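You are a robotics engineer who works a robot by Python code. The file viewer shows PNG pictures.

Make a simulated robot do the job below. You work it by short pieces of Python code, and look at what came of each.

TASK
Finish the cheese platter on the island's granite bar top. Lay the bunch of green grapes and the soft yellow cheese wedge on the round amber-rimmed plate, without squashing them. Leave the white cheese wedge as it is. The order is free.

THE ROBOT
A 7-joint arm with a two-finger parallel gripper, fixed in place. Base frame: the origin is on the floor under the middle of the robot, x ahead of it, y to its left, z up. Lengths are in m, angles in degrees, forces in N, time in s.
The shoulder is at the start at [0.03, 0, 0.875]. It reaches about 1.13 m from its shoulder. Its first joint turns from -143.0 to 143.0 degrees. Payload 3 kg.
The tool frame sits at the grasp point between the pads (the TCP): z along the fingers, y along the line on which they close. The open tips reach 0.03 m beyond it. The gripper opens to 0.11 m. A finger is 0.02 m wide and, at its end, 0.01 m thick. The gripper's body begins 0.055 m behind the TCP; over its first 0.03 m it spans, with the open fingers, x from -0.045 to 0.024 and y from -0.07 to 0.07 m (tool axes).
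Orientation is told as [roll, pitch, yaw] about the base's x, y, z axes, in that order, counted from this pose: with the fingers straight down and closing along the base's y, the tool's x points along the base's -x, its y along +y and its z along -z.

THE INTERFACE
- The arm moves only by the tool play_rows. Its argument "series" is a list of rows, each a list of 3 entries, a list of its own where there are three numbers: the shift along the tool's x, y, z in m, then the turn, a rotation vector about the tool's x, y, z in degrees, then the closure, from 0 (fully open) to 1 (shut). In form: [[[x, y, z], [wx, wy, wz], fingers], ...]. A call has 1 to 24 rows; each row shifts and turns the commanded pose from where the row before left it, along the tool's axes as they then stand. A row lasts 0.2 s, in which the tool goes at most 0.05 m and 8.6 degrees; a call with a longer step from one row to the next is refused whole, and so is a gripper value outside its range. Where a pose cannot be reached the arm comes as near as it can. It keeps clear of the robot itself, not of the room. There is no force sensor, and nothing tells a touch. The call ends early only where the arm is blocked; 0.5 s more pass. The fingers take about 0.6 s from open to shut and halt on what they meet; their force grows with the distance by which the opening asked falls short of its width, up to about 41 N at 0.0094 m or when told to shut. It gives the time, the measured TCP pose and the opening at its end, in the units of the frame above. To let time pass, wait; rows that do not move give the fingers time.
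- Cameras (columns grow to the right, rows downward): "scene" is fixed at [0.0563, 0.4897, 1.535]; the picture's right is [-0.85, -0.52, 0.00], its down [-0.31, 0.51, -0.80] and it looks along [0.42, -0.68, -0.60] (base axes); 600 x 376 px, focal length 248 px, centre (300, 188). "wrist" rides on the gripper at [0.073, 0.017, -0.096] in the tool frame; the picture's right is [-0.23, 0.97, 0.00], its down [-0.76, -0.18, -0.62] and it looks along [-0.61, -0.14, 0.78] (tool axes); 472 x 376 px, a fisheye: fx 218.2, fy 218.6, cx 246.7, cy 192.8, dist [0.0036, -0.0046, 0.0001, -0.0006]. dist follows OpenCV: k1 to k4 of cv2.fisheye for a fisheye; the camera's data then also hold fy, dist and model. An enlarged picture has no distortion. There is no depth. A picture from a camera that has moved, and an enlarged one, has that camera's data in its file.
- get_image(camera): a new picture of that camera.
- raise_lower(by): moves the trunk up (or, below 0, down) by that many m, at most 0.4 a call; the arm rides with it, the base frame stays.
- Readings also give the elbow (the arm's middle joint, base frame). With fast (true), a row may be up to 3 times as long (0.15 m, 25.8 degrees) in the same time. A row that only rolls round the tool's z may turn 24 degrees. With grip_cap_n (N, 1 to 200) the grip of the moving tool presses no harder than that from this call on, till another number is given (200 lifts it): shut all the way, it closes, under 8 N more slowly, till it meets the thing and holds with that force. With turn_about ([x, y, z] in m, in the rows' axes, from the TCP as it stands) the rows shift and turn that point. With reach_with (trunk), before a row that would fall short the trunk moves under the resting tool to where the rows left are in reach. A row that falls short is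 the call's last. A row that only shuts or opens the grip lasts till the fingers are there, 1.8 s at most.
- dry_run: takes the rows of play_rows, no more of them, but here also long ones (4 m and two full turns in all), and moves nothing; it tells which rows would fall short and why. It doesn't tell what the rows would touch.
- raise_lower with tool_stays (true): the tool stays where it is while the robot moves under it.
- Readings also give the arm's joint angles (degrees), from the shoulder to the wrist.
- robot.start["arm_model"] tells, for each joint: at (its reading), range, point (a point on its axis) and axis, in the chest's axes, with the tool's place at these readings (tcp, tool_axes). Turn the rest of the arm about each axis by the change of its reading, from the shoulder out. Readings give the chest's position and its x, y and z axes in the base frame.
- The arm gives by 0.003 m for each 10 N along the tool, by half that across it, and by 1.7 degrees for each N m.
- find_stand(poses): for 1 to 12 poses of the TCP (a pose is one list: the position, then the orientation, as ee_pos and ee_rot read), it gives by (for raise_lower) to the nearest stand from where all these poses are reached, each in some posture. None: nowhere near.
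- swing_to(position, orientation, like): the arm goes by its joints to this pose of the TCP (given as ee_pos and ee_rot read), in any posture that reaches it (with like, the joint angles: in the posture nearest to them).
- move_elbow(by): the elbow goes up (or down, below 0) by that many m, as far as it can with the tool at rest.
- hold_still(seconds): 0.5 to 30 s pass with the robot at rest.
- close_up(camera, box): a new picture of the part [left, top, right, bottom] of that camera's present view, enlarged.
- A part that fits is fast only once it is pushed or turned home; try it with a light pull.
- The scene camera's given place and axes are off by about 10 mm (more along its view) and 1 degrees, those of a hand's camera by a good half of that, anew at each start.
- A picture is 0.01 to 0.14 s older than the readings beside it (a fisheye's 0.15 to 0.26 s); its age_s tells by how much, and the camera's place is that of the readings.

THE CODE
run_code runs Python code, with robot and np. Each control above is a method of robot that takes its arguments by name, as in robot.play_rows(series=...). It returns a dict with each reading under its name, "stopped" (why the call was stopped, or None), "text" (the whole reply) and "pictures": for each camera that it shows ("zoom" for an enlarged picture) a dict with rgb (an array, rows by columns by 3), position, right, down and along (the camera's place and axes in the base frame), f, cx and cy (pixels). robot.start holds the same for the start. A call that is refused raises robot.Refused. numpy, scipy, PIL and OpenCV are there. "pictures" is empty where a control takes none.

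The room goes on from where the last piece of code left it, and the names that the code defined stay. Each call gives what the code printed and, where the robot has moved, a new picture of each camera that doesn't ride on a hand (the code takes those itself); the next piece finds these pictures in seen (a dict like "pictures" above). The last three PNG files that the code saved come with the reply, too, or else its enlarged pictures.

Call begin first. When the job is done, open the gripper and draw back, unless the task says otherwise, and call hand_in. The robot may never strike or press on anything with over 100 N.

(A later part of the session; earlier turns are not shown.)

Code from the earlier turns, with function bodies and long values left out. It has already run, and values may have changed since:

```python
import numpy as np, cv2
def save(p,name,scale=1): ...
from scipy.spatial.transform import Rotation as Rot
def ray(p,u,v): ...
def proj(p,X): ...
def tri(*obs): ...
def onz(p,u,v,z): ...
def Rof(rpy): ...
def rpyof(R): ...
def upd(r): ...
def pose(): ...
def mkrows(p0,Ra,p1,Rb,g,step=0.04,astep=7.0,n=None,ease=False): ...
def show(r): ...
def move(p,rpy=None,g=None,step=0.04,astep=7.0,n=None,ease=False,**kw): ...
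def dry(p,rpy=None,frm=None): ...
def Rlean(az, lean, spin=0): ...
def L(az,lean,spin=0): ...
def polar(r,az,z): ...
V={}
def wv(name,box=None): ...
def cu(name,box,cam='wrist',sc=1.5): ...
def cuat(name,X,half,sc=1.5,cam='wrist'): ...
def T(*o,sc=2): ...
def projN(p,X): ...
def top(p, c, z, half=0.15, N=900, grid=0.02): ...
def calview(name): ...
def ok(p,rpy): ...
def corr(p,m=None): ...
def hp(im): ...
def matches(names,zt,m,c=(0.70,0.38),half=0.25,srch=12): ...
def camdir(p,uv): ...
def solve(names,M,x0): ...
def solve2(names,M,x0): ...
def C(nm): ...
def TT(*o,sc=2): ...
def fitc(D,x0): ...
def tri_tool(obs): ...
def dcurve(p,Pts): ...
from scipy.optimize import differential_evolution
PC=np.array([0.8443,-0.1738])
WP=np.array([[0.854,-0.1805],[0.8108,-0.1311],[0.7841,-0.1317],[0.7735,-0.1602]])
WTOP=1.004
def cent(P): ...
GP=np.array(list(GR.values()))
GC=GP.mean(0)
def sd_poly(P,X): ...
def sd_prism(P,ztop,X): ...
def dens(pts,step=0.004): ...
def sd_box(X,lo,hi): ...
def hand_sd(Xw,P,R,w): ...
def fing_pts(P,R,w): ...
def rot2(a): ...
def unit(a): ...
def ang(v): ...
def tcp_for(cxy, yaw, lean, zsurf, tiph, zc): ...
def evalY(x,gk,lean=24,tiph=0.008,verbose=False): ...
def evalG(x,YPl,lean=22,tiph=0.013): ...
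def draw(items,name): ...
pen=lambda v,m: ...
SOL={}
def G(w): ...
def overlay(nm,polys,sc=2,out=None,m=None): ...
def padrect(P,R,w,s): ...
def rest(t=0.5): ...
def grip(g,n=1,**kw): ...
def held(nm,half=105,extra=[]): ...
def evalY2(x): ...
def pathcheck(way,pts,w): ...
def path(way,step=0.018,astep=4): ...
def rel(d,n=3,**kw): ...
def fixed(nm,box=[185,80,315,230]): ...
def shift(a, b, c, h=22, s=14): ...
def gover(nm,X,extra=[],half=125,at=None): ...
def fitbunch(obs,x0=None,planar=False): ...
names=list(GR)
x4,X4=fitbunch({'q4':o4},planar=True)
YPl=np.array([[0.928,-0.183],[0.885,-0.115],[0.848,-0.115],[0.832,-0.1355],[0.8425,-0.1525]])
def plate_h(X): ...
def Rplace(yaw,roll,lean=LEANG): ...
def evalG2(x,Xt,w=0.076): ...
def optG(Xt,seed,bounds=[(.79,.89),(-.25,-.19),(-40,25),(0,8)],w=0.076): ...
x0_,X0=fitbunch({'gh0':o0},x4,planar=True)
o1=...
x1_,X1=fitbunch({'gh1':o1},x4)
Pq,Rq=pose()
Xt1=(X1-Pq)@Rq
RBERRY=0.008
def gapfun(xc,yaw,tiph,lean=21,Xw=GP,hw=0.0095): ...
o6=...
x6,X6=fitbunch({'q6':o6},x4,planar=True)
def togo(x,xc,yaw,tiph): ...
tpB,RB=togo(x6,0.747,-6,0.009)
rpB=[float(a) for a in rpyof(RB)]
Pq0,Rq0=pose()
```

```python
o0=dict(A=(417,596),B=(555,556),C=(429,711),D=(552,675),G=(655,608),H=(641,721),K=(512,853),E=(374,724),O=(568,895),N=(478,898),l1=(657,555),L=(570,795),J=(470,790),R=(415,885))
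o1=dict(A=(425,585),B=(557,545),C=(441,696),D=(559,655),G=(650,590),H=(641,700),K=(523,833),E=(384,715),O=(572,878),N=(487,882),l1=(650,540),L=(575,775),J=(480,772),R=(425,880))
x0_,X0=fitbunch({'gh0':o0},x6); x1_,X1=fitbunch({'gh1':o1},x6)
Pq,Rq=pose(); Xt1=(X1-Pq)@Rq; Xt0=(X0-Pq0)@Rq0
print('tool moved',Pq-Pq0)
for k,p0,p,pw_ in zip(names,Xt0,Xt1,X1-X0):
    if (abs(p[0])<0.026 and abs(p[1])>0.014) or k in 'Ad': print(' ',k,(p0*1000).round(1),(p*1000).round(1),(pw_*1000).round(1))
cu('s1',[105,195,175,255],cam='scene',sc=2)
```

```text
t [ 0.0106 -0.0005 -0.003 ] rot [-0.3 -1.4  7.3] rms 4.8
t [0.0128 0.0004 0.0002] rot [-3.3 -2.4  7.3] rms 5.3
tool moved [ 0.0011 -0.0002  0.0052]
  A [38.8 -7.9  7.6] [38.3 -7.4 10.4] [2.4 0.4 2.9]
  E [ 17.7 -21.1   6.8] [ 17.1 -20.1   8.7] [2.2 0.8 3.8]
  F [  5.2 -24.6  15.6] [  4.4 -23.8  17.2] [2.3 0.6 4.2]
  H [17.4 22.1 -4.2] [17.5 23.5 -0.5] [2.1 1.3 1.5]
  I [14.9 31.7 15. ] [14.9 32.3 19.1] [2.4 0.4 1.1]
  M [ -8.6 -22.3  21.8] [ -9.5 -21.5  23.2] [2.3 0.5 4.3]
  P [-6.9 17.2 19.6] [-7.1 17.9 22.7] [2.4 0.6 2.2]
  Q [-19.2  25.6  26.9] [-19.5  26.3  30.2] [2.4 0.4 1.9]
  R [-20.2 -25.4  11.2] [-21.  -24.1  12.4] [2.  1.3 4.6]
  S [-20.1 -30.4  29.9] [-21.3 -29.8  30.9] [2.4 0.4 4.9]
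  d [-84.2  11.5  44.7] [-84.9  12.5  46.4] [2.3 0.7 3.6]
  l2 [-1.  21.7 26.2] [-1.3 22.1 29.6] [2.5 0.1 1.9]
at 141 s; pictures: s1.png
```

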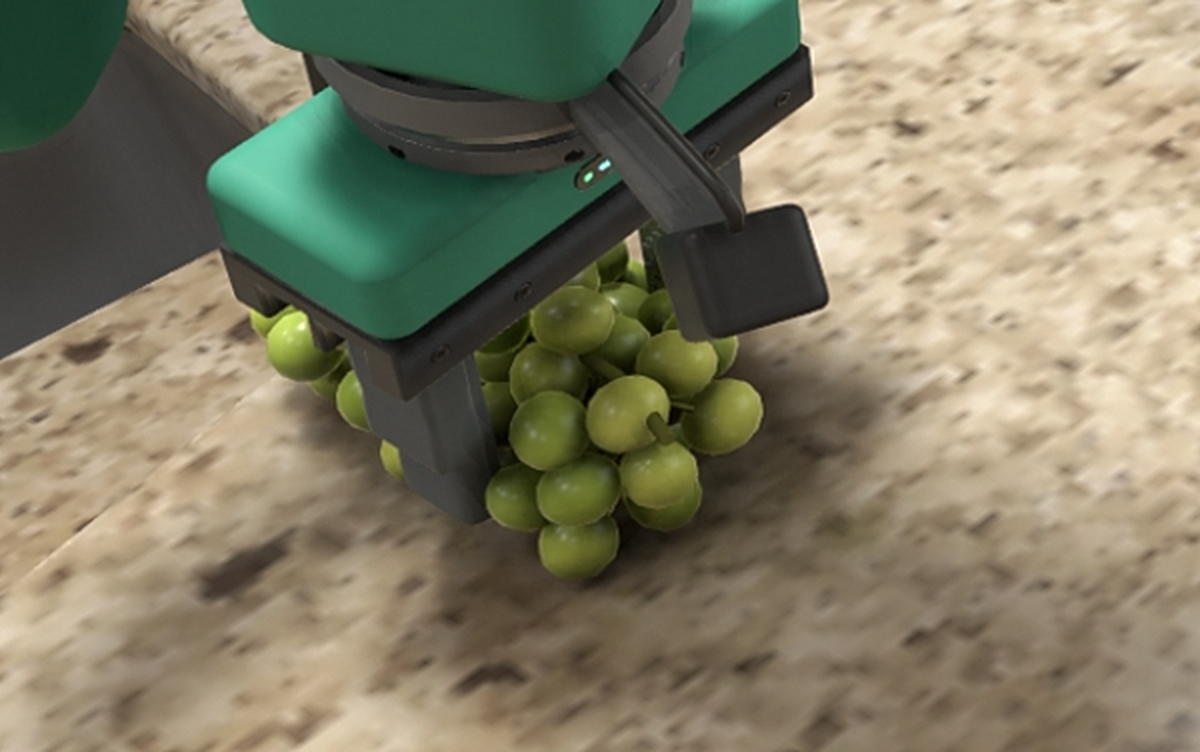

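```python
rel([0,0,0.008],5); rest(1.0)
fixed('gh2',[150,10,340,230])
print([shift('gh1','gh2',c,h=20,s=25) for c in ((559,655),(425,585),(523,833),(641,700))])
cu('s1',[105,195,175,255],cam='scene',sc=2)
```

```text
t 142.4 pos [0.745, 0.2746, 1.0243] rot [-0.4, -20.9, 7.5] w 0.0577 q [-14.3, 22.3, -6.8, 12.8, -3.2, 14.0, 22.4] elbow [0.4772, 0.1864, 1.3785] trunk [-0.484, 0.006] stopped None
t 143.4 pos [0.7445, 0.2739, 1.0236] rot [-0.4, -20.9, 7.5] w 0.0577 q [-14.3, 22.2, -6.8, 12.8, -3.2, 13.9, 22.5] elbow [0.4768, 0.1858, 1.3793] trunk [-0.484, 0.006] stopped None
[(0, 0, 0.99), (0, -2, 1.0), (0, -2, 0.99), (0, 0, 1.0)]
at 143 s; pictures: scene, gh2.png, s1.png
```

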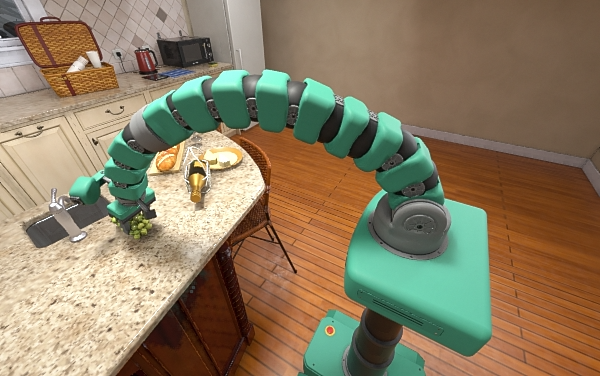

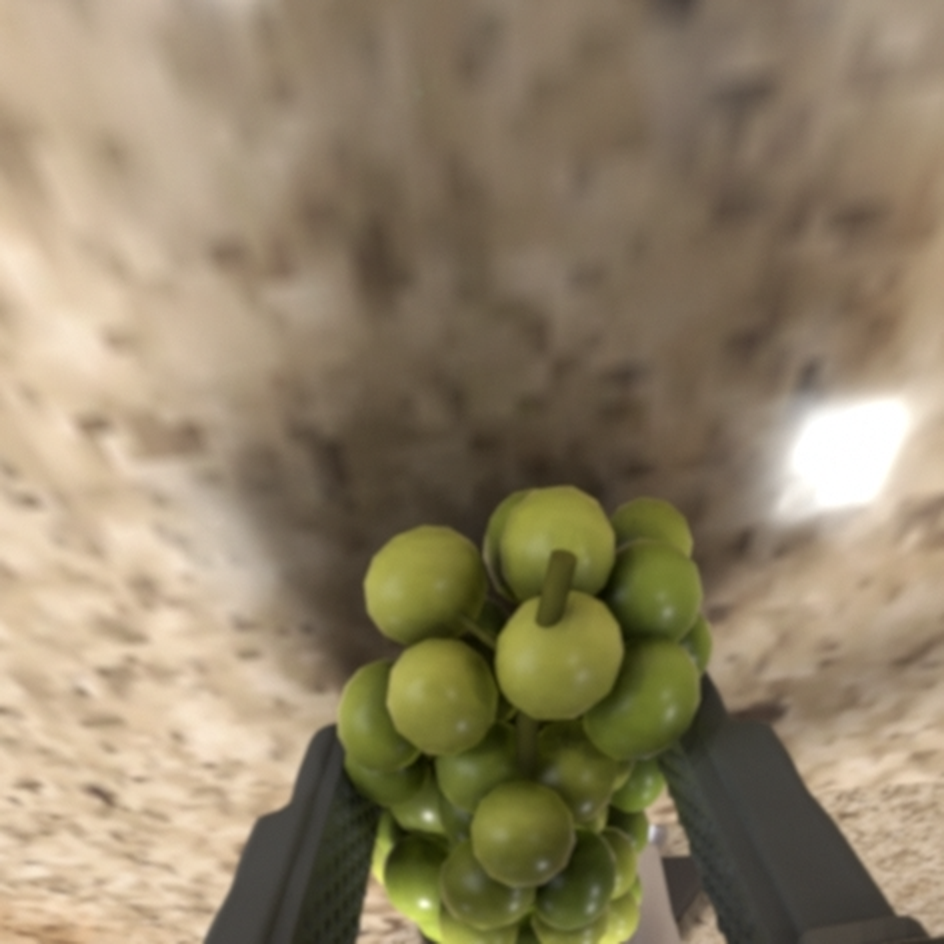

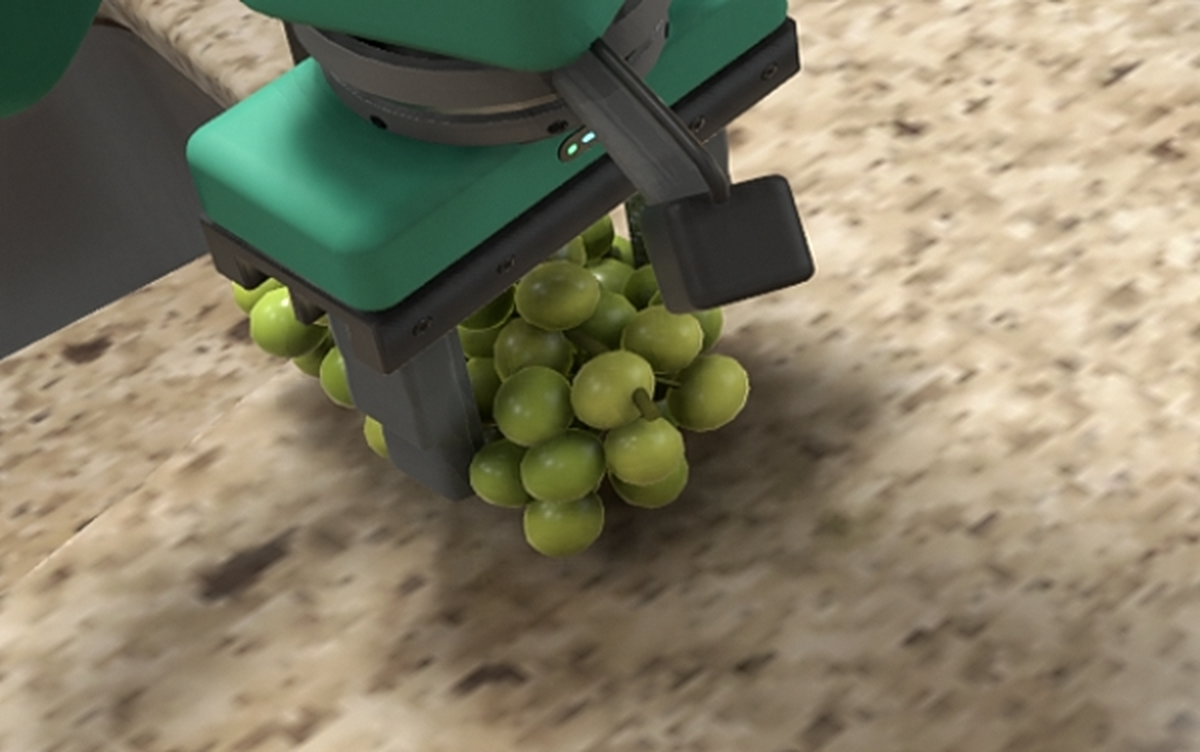

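```python
rel([0,0,0.015],2); rel([0,0.012,-0.012],2); rel([0,-0.012,0],2); rest(3.0)
fixed('gh3',[150,10,340,230])
print([shift('gh2','gh3',c,h=20,s=25) for c in ((559,655),(425,585),(523,833),(641,700))])
xp,Xp=fitbunch({'gh0':o0},x6,planar=True)
bias=((Xp-X0)@Rq0).mean(0); print('bias',bias)
XtH=Xt1+bias
for i,b in enumerate(([(.78,.825),(-.25,-.19),(-40,25),(-3,7)],[(.83,.9),(-.25,-.19),(-40,25),(-3,7)])):
    xs,X,tg,Rg_=optG(XtH,1,b,w=0.070); draw([('poly',YPl),('gr',X),('pts',fing_pts(tg,Rg_,0.070))],'lay%d.png'%i); SOL['g%d'%i]=xs
```

```text
t 144.2 pos [0.746, 0.2745, 1.0372] rot [-0.4, -20.8, 7.5] w 0.0577 q [-14.5, 21.8, -6.7, 12.8, -2.8, 14.4, 22.0] elbow [0.4773, 0.1842, 1.3892] trunk [-0.484, 0.006] stopped None
t 145.0 pos [0.7454, 0.2863, 1.0268] rot [-0.3, -21.1, 7.4] w 0.0577 q [-14.7, 22.4, -7.2, 12.4, -3.5, 14.3, 23.9] elbow [0.4766, 0.1978, 1.379] trunk [-0.484, 0.006] stopped None
t 145.7 pos [0.7462, 0.2744, 1.0264] rot [-0.2, -21.1, 7.4] w 0.0577 q [-14.3, 22.1, -6.9, 12.9, -3.0, 13.8, 22.4] elbow [0.4775, 0.189, 1.3854] trunk [-0.484, 0.006] stopped None
t 148.7 pos [0.7462, 0.2745, 1.0265] rot [-0.3, -21.1, 7.4] w 0.0577 q [-14.3, 22.1, -6.9, 12.9, -3.0, 13.9, 22.5] elbow [0.4775, 0.189, 1.3854] trunk [-0.484, 0.006] stopped None
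[(0, 0, 1.0), (0, 0, 1.0), (0, 0, 1.0), (0, 0, 1.0)]
t [ 0.0077 -0.0005 -0.0004] rot [-0.  -1.2  7.6] rms 6.4
bias [ 0.00173509  0.00035943 -0.00338352]
0.0802 [ 0.825  -0.2241 12.8092  6.6793] [ 0.825  -0.2241  1.0241] {'white': 0.006, 'yel': 0.0076, 'fwhite': 0.003, 'fyel': 0.0273, 'fplate': 0.006, 'rmax': 0.094, 'rc': 0.0446, 'low': 0.0}
0.0806 [ 0.83   -0.2269 16.1719  2.9841] [ 0.83   -0.2269  1.0223] {'white': 0.006, 'yel': 0.004, 'fwhite': 0.003, 'fyel': 0.0271, 'fplate': 0.0011, 'rmax': 0.095, 'rc': 0.046, 'low': 0.0}
at 149 s; pictures: scene, gh3.png, lay0.png, lay1.png
```

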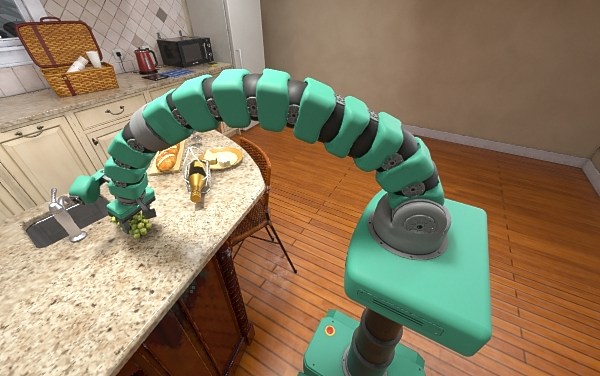

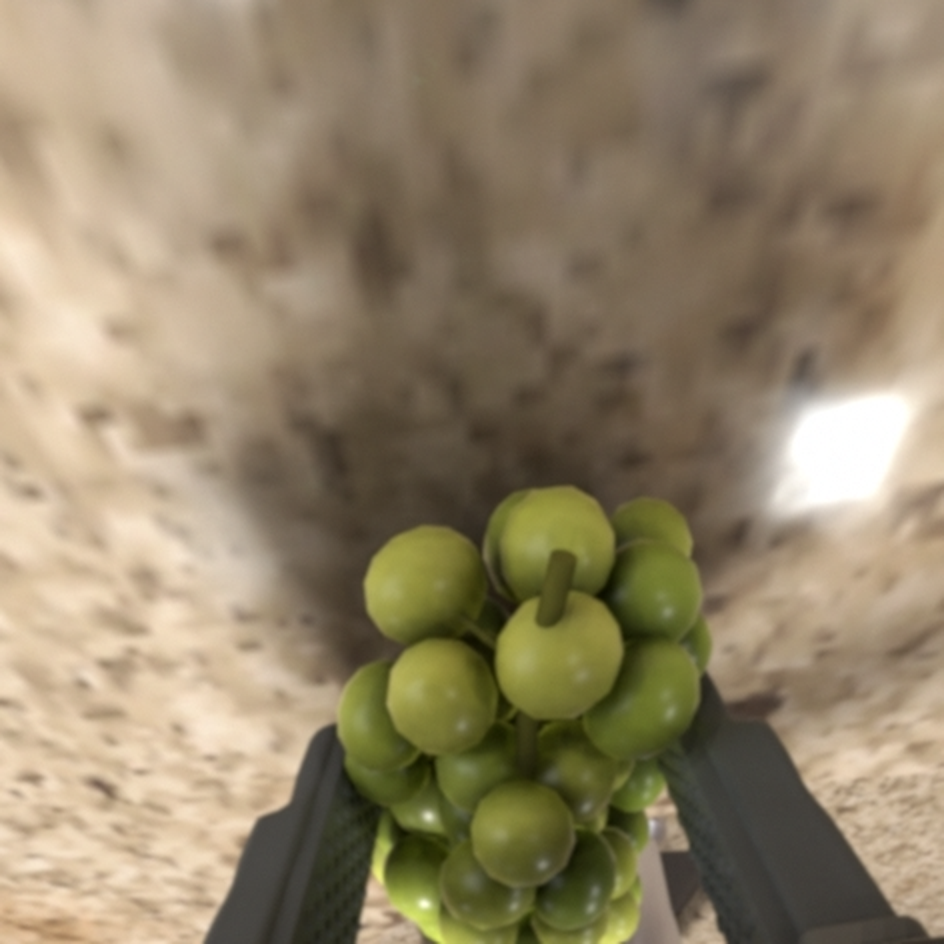

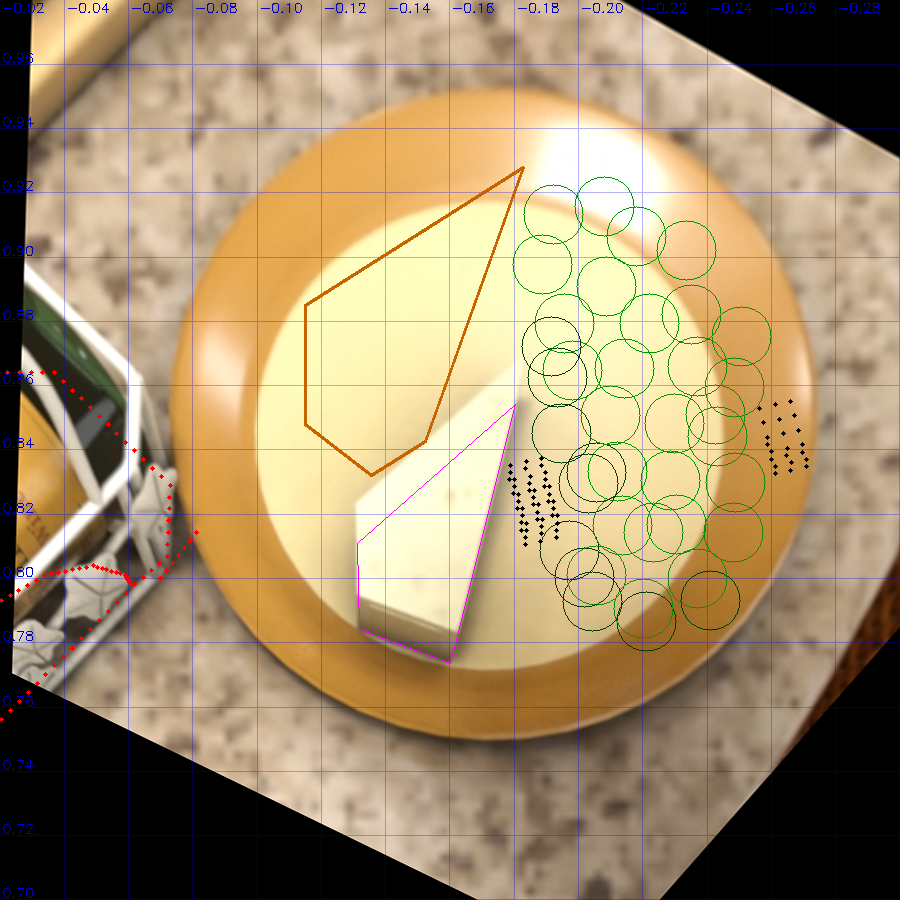

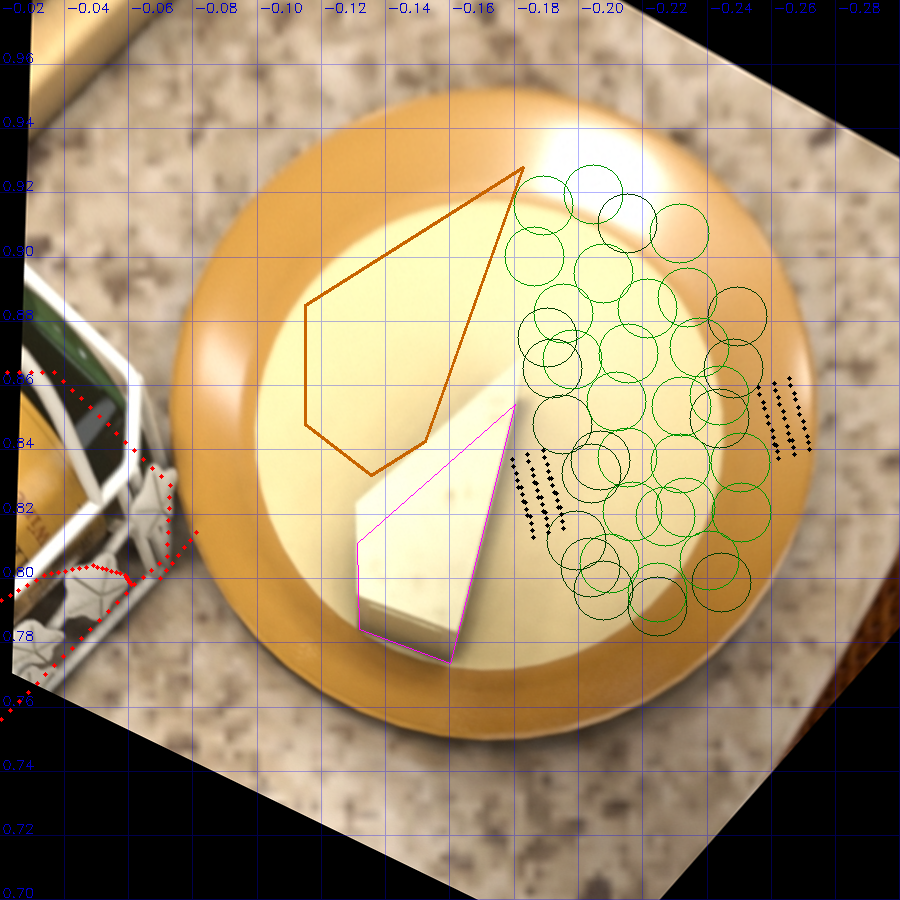

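```python
def cost(x):
    g=evalG2(x,XtH,0.072)[0]
    return 5*(pen(g['white'],.009)+pen(g['yel'],.012)+pen(g['fwhite'],.005)+pen(g['fyel'],.003)+pen(g['fplate'],.001))+0.5*g['rmax']+0.7*g['rc']+0.0003*x[3]
s=differential_evolution(cost,[(.79,.85),(-.25,-.19),(-25,15),(0,4)],maxiter=70,popsize=14,seed=2,polish=False,tol=1e-5)
XG=s.x; g,XGw,tpPG,RPG=evalG2(XG,XtH,0.072); print(XG.round(4),tpPG.round(4),{k:round(float(v),4) for k,v in g.items()})
draw([('poly',YPl),('gr',XGw),('pts',fing_pts(tpPG,RPG,0.072))],'lay0.png')
rpPG=[float(a) for a in rpyof(RPG)]
wayG=[([0.742,0.275,1.12],L(7.4,21)),(polar(0.745,19,1.22),L(10,21)),(polar(0.735,10,1.245),L(8,21)),(polar(0.735,-4,1.245),L(0,21)),(polar(0.76,-14,1.21),L(-3,21)),([0.80,-0.215,1.12],rpPG),(tpPG+[0,0,0.045],rpPG),(tpPG,rpPG)]
pathcheck(wayG,XtH,0.058)
```

```text
[ 0.8245 -0.2287 11.3053  3.0997] [ 0.8245 -0.2287  1.0223] {'white': 0.009, 'yel': 0.012, 'fwhite': 0.005, 'fyel': 0.0292, 'fplate': 0.001, 'rmax': 0.0967, 'rc': 0.0491, 'low': 0.0}
[0.742 0.275 1.12 ] hand 0.165 obj 0.22
[0.734 0.243 1.22 ] hand 0.191 obj 0.219
[0.754 0.128 1.245] hand 0.109 obj 0.135
[ 0.763 -0.051  1.245] hand 0.073 obj 0.076
[ 0.767 -0.184  1.21 ] hand 0.073 obj 0.079
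[ 0.8   -0.215  1.12 ] hand 0.108 obj 0.123
[ 0.825 -0.229  1.067] hand 0.094 obj 0.122
[ 0.825 -0.229  1.022] hand 0.07 obj 0.119
every row is in reach
at 149 s; pictures: scene, lay0.png
```

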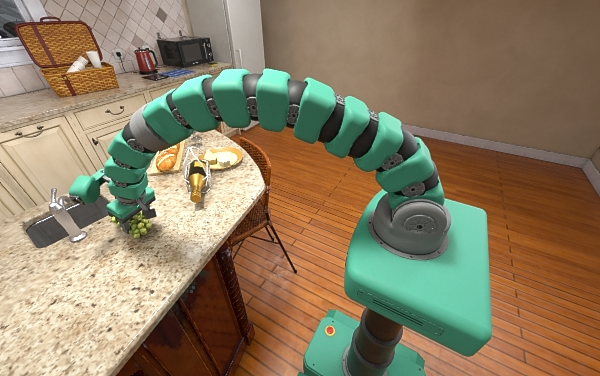

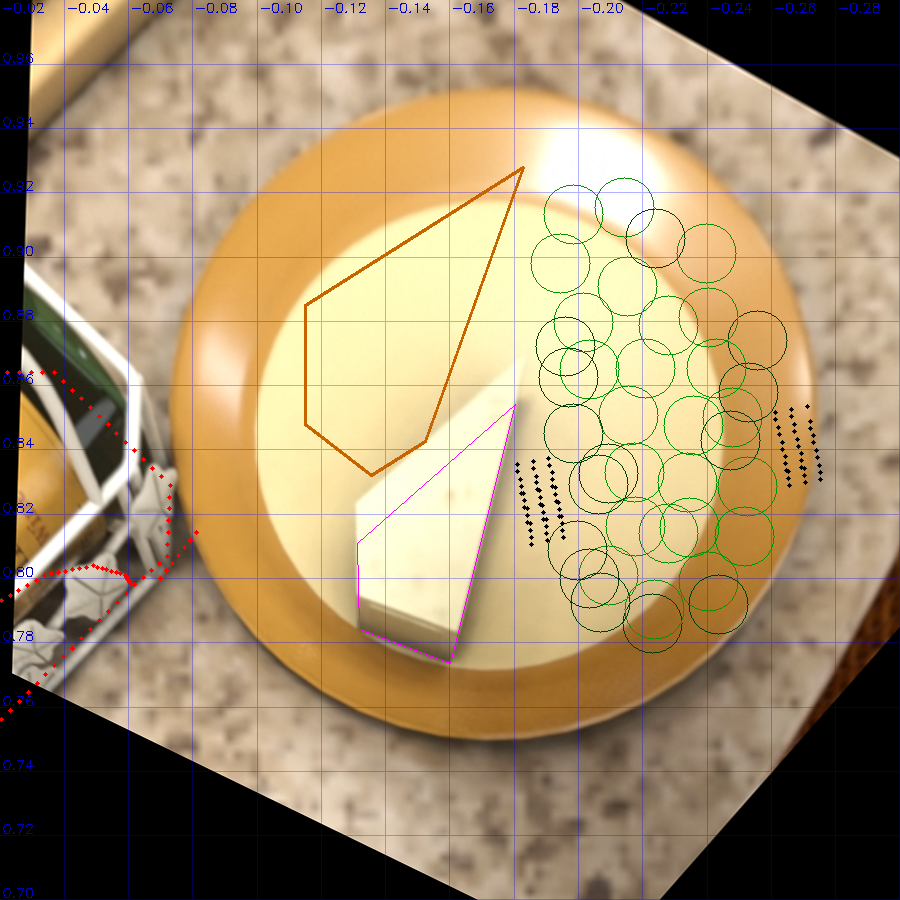

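```python
def slipcheck(nm):
    fixed(nm,[150,10,340,230]); sh=[shift('gh2',nm,c,h=20,s=25) for c in ((559,655),(425,585),(523,833),(641,700))]; print(sh)
    return max(max(abs(a[0]),abs(a[1])) for a in sh)
path(wayG[:2],step=0.014); rest()
sl=slipcheck('gh4')
P_,R_=pose(); cuat('s1',P_,45,cam='scene',sc=2)
if sl<=6:
    path(wayG[2:6],step=0.016); rest(); slipcheck('gh5')
```

```text
t 152.2 pos [0.7337, 0.2431, 1.2192] rot [-0.1, -20.7, 9.9] w 0.0577 q [-14.8, 16.7, -4.0, 11.9, 1.0, 20.5, 11.8] elbow [0.4342, 0.1533, 1.5141] trunk [-0.484, 0.006] stopped None
t 152.7 pos [0.7337, 0.2431, 1.2195] rot [-0.1, -20.7, 9.9] w 0.0577 q [-14.8, 16.7, -4.0, 11.9, 0.9, 20.5, 11.8] elbow [0.4342, 0.1533, 1.5141] trunk [-0.484, 0.006] stopped None
[(0, 0, 0.97), (2, 2, 0.98), (0, 2, 0.96), (0, 0, 0.98)]
t 158.0 pos [0.7651, -0.1114, 1.2273] rot [0.5, -21.0, -1.4] w 0.0577 q [-0.2, 16.5, 7.3, 11.7, -5.6, 20.7, -9.6] elbow [0.4501, -0.0773, 1.5156] trunk [-0.484, 0.006] stopped None
t 160.9 pos [0.8007, -0.2161, 1.1173] rot [-3.3, -21.2, 12.3] w 0.0577 q [0.0, 23.0, 12.8, 6.4, 1.5, 21.6, -37.6] elbow [0.4978, -0.1394, 1.4017] trunk [-0.484, 0.006] stopped None
t 161.4 pos [0.8009, -0.2159, 1.1177] rot [-3.3, -21.3, 12.3] w 0.0577 q [0.0, 23.0, 12.8, 6.4, 1.4, 21.5, -37.6] elbow [0.4968, -0.1346, 1.4027] trunk [-0.484, 0.006] stopped None
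[(2, -2, 0.95), (0, 2, 0.99), (0, 2, 0.93), (-2, 0, 0.93)]
at 161 s; pictures: scene, gh4.png, s1.png, gh5.png
```

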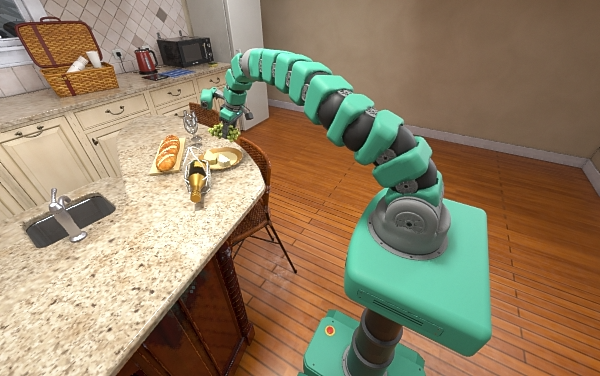

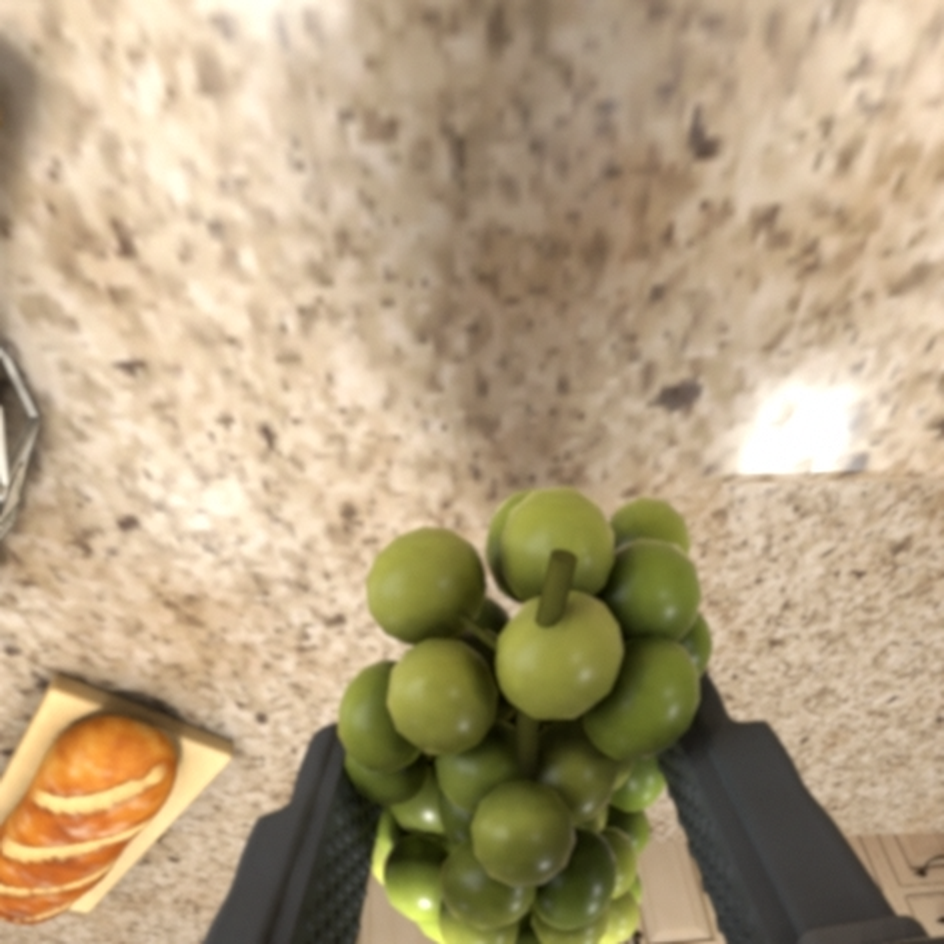

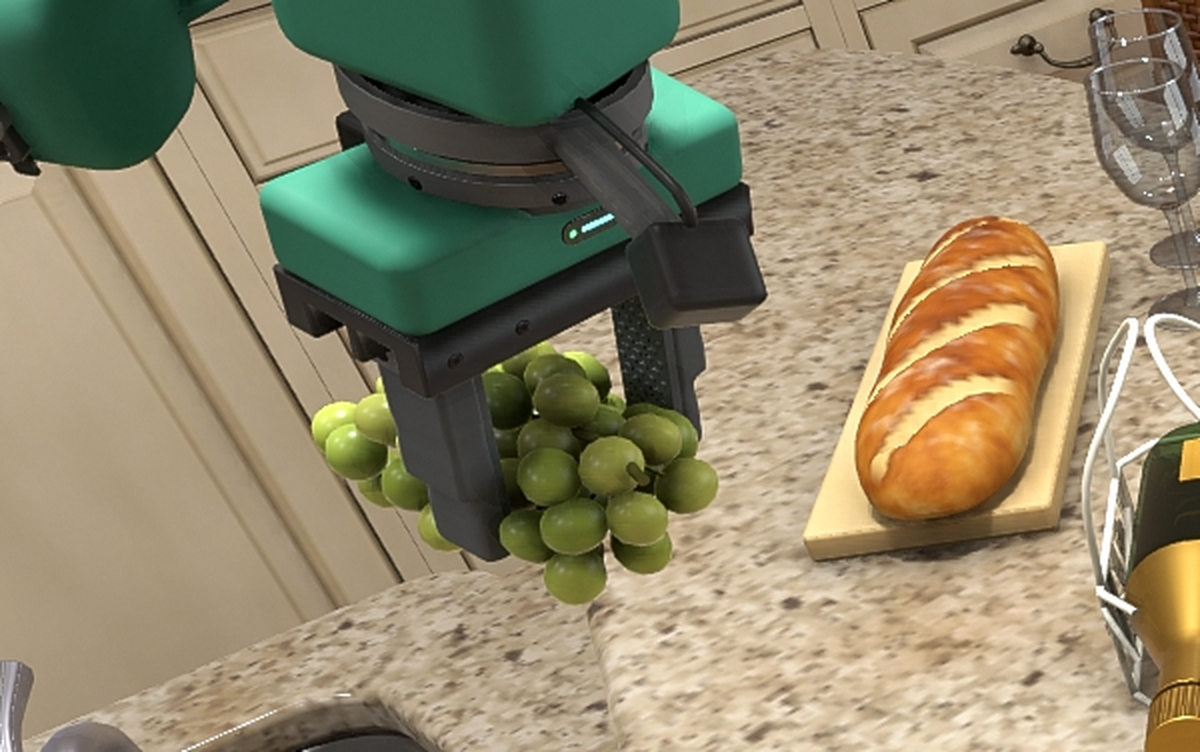

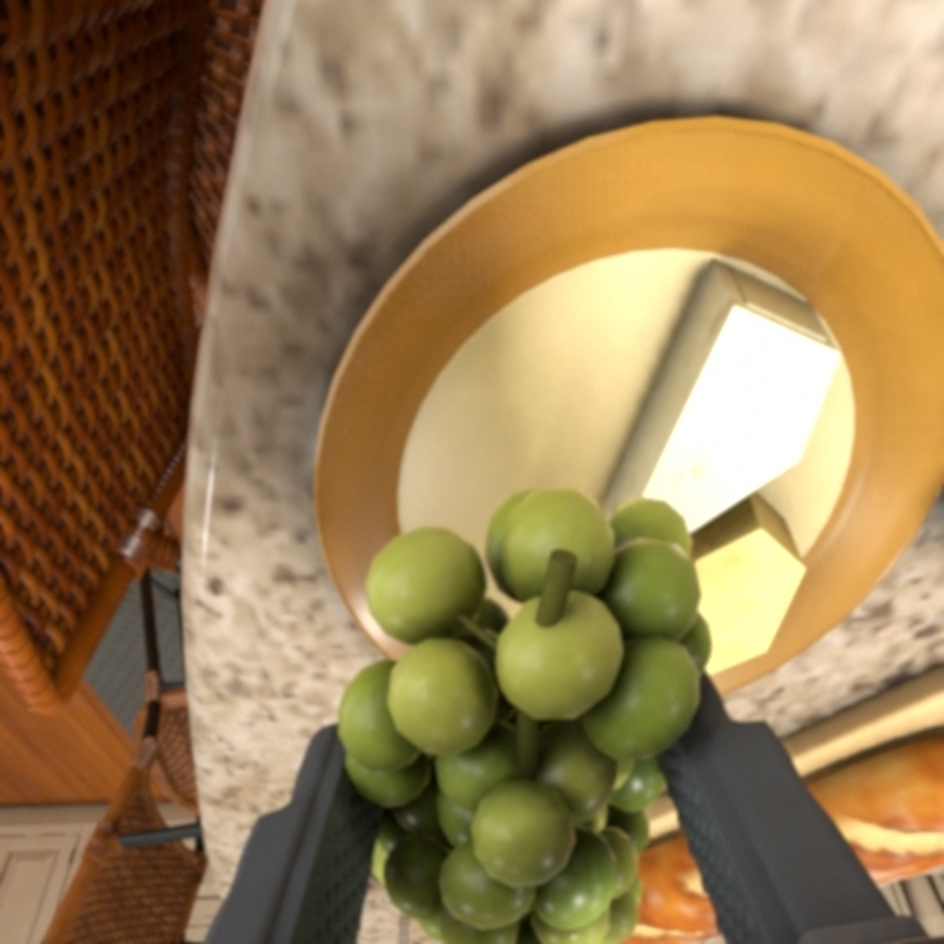

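```python
move(tpPG+[0,0,0.045],rpPG,step=0.01); rest()
move(tpPG+[0,0,0.015],rpPG,step=0.005); rest()
slipcheck('gh6')
P_,R_=pose()
overlay('gh6',[(np.c_[WP,np.full(4,1.003)],(255,0,255),True),(np.array([np.r_[PC+0.0732*unit(a),0.9778] for a in range(0,360,10)]),(0,0,255),True)])
cu('s1',[190,115,260,185],cam='scene',sc=2)
print(P_-tpPG)
```

```text
t 163.0 pos [0.8245, -0.2293, 1.0684] rot [-3.3, -21.1, 12.8] w 0.0577 q [1.5, 27.1, 11.9, 2.5, 7.3, 23.2, -39.2] elbow [0.5194, -0.143, 1.3385] trunk [-0.484, 0.006] stopped None
t 163.5 pos [0.824, -0.2282, 1.0686] rot [-3.3, -21.1, 12.8] w 0.0577 q [1.4, 27.0, 11.9, 2.5, 7.2, 23.1, -39.2] elbow [0.5212, -0.1424, 1.3384] trunk [-0.484, 0.006] stopped None
t 165.3 pos [0.824, -0.2292, 1.0357] rot [-3.0, -21.0, 12.3] w 0.0577 q [1.5, 27.8, 11.8, 2.9, 8.1, 22.1, -39.3] elbow [0.5266, -0.1411, 1.3181] trunk [-0.484, 0.006] stopped None
t 165.8 pos [0.8241, -0.2291, 1.0357] rot [-3.0, -21.0, 12.3] w 0.0577 q [1.5, 27.8, 11.8, 2.9, 8.1, 22.1, -39.3] elbow [0.5266, -0.1411, 1.3181] trunk [-0.484, 0.006] stopped None
[(0, -2, 0.96), (2, 0, 0.99), (0, 2, 0.94), (0, -2, 0.93)]
[-0.00043049 -0.00042852  0.01337321]
at 166 s; pictures: scene, gh6.png, s1.png
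```

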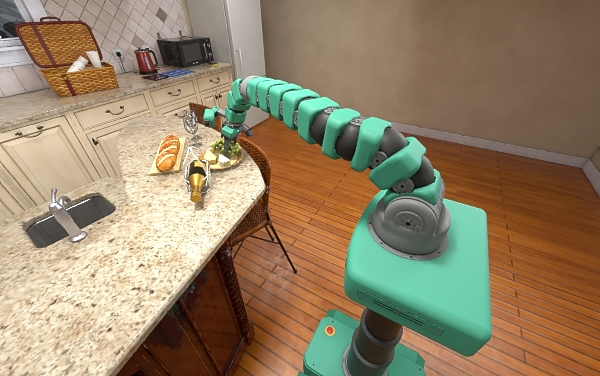

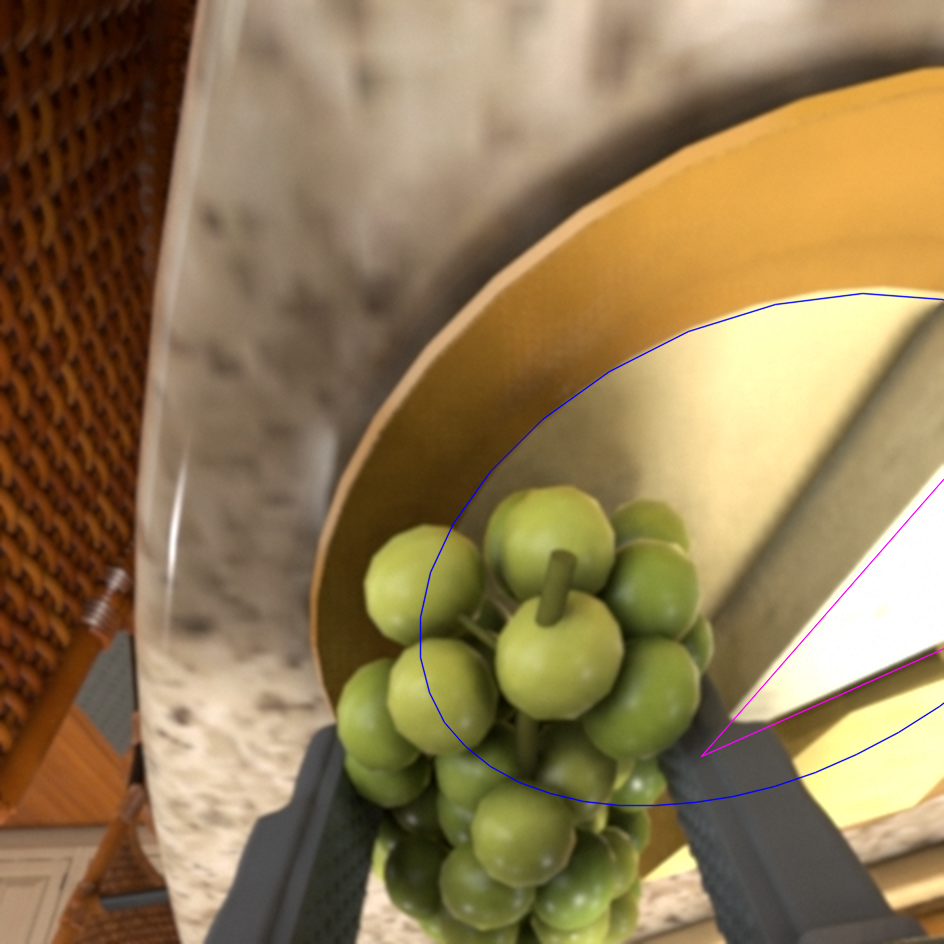

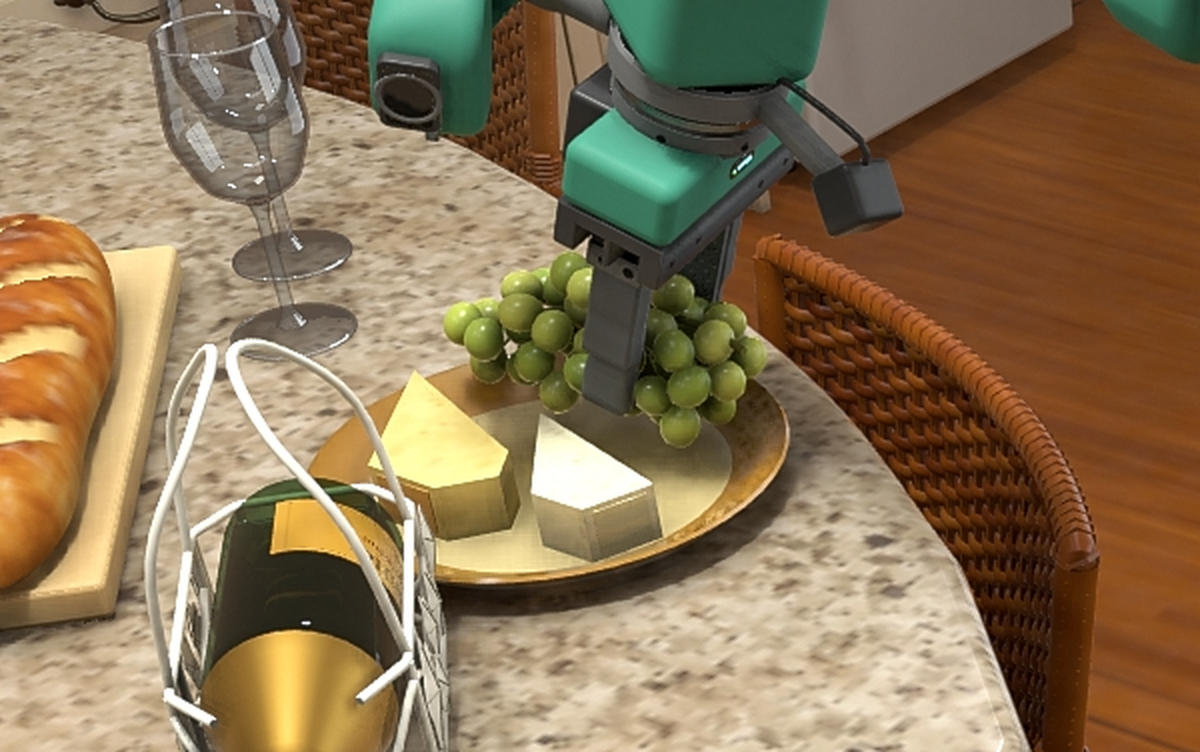

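```python
V['sref']=V['s1']
def platecheck():
    cu('s1',[190,115,260,185],cam='scene',sc=2)
    sh=[shift('sref','s1',c,h=14,s=8) for c in ((600,520),(470,490),(620,570),(775,440))]; print('plate',sh); return max(max(abs(a[0]),abs(a[1])) for a in sh[:3])
rel([0,0,-0.009],4); rest(); a=slipcheck('gh7'); b=platecheck()
for i in range(4):
    if a>=6 or b>=4: break
    rel([0,0,-0.0017],2); rest(); a=slipcheck('gh7'); b=platecheck()
```

```text
t 166.9 pos [0.8237, -0.2289, 1.0275] rot [-3.2, -20.9, 12.4] w 0.0577 q [1.6, 27.9, 11.8, 3.0, 8.4, 21.7, -39.5] elbow [0.5215, -0.1421, 1.3136] trunk [-0.484, 0.006] stopped None
t 167.4 pos [0.8238, -0.2294, 1.0275] rot [-3.1, -20.9, 12.4] w 0.0577 q [1.7, 28.0, 11.8, 2.9, 8.5, 21.8, -39.5] elbow [0.5262, -0.1461, 1.3131] trunk [-0.484, 0.006] stopped None
[(0, -2, 0.96), (2, 2, 0.99), (0, 2, 0.94), (0, -4, 0.94)]
plate [(0, 0, 1.0), (0, 0, 1.0), (0, 0, 1.0), (0, 0, 0.95)]
t 168.1 pos [0.8261, -0.229, 1.0247] rot [-3.1, -20.9, 12.4] w 0.0577 q [1.7, 28.1, 11.7, 2.8, 8.6, 21.9, -39.4] elbow [0.5246, -0.1435, 1.308] trunk [-0.484, 0.006] stopped None
t 168.6 pos [0.826, -0.2289, 1.0251] rot [-3.1, -20.9, 12.4] w 0.0577 q [1.7, 28.1, 11.7, 2.8, 8.6, 21.8, -39.5] elbow [0.5246, -0.1435, 1.308] trunk [-0.484, 0.006] stopped None
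[(0, 0, 0.96), (2, 2, 0.99), (0, 2, 0.94), (0, -2, 0.94)]
plate [(0, 0, 1.0), (0, 0, 1.0), (0, 0, 1.0), (0, 0, 0.94)]
t 169.3 pos [0.8245, -0.2293, 1.0226] rot [-3.1, -20.9, 12.4] w 0.0577 q [1.8, 28.2, 11.7, 2.8, 8.7, 21.8, -39.5] elbow [0.5278, -0.1427, 1.3103] trunk [-0.484, 0.006] stopped None
t 169.8 pos [0.8241, -0.229, 1.0229] rot [-3.1, -20.9, 12.4] w 0.0577 q [1.7, 28.1, 11.8, 2.9, 8.7, 21.7, -39.6] elbow [0.5267, -0.1429, 1.3088] trunk [-0.484, 0.006] stopped None
[(0, 0, 0.96), (2, 2, 0.99), (0, 2, 0.94), (0, -4, 0.94)]
plate [(0, 0, 1.0), (0, 0, 1.0), (0, 0, 1.0), (0, 0, 0.91)]
t 170.4 pos [0.8238, -0.231, 1.0216] rot [-3.1, -20.9, 12.4] w 0.0577 q [1.8, 28.2, 11.7, 2.8, 8.8, 21.7, -39.6] elbow [0.526, -0.1433, 1.3063] trunk [-0.484, 0.006] stopped None
t 170.9 pos [0.8238, -0.2309, 1.0217] rot [-3.1, -20.9, 12.4] w 0.0577 q [1.8, 28.2, 11.7, 2.8, 8.8, 21.7, -39.6] elbow [0.526, -0.1433, 1.3063] trunk [-0.484, 0.006] stopped None
[(0, 0, 0.97), (0, 4, 0.99), (2, 2, 0.94), (0, -2, 0.94)]
plate [(0, 0, 1.0), (0, 0, 1.0), (0, 0, 1.0), (0, 0, 0.88)]
t 171.3 pos [0.8244, -0.2303, 1.022] rot [-3.1, -20.9, 12.4] w 0.0577 q [1.8, 28.2, 11.7, 2.8, 8.8, 21.8, -39.5] elbow [0.5267, -0.1419, 1.3082] trunk [-0.484, 0.006] stopped None
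t 171.8 pos [0.8244, -0.2302, 1.022] rot [-3.1, -20.8, 12.4] w 0.0576 q [1.8, 28.3, 11.7, 2.8, 8.8, 21.8, -39.5] elbow [0.5267, -0.1419, 1.3082] trunk [-0.484, 0.006] stopped None
[(2, 0, 0.97), (2, 4, 0.99), (2, 2, 0.94), (0, -2, 0.94)]
plate [(0, 0, 1.0), (0, 0, 1.0), (0, 0, 1.0), (0, 0, 0.89)]
at 172 s; pictures: scene, gh7.png, s1.png
```

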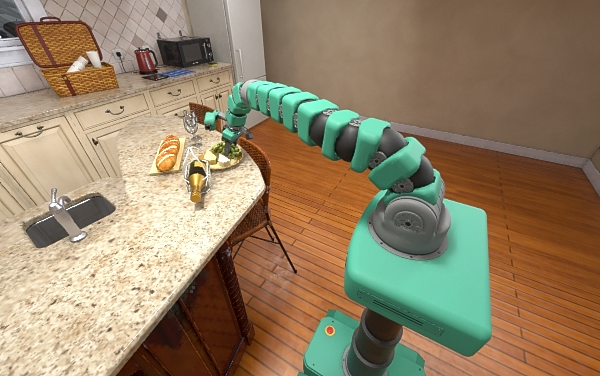

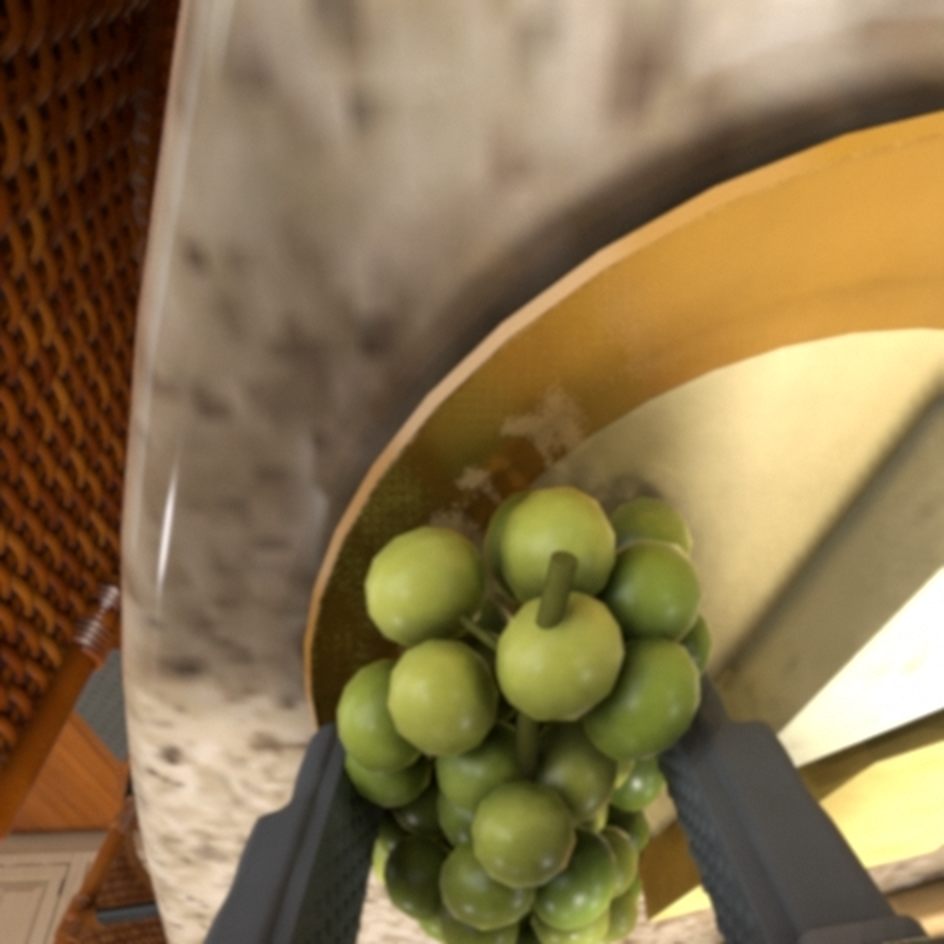

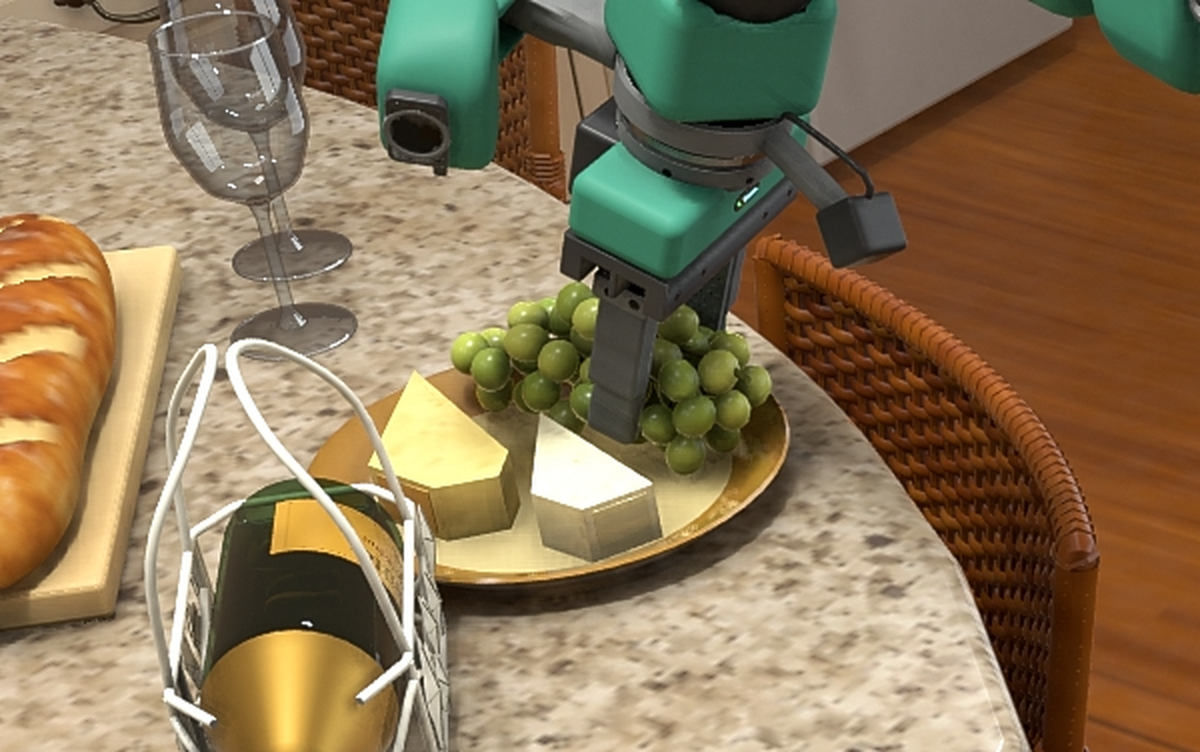

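```python
V['gA']=V['gh7']
rel([0,0,0.001],2); rest(); slipcheck('gh8')
print('background',[shift('gA','gh8',c,h=25,s=12) for c in ((850,150),(720,370),(850,680),(420,420))])
print('bunch',[shift('gA','gh8',c,h=20,s=12) for c in ((559,655),(425,585),(523,833),(641,700))])
P_,R_=pose()
for w in (0.058,0.066,0.072):
    F=fing_pts(P_,R_,w); print(w,'finger-plate',(F[:,2]-plate_h(F)).min().round(4),'finger-white',sd_prism(WP,WTOP,F).min().round(4))
X=P_+XtH@R_.T; d=X[:,2]-0.0092-plate_h(X); print([(names[i],round(d[i],4)) for i in np.argsort(d)[:6]])
cu('z3',[130,130,230,215],sc=2)
```

```text
t 172.4 pos [0.8244, -0.2301, 1.0219] rot [-3.1, -20.8, 12.4] w 0.0576 q [1.8, 28.3, 11.7, 2.8, 8.8, 21.8, -39.5] elbow [0.5267, -0.1419, 1.3082] trunk [-0.484, 0.006] stopped None
t 172.9 pos [0.8245, -0.2307, 1.022] rot [-3.1, -20.9, 12.4] w 0.0576 q [1.8, 28.2, 11.7, 2.8, 8.8, 21.8, -39.6] elbow [0.5267, -0.1419, 1.3082] trunk [-0.484, 0.006] stopped None
[(2, 2, 0.96), (2, 4, 0.99), (2, 2, 0.94), (0, 0, 0.94)]
background [(4, 0, 1.0), (2, 0, 1.0), (2, 0, 1.0), (2, 0, 1.0)]
bunch [(0, 0, 1.0), (0, 0, 1.0), (0, 0, 1.0), (0, 2, 1.0)]
0.058 finger-plate 0.0004 finger-white 0.0132
0.066 finger-plate 0.001 finger-white 0.0096
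0.072 finger-plate 0.0005 finger-white 0.0069
[('l1', np.float64(-0.0002)), ('i', np.float64(0.0049)), ('A', np.float64(0.0053)), ('B', np.float64(0.0089)), ('U', np.float64(0.0104)), ('l2', np.float64(0.0116))]
at 173 s; pictures: scene, gh8.png, z3.png
```

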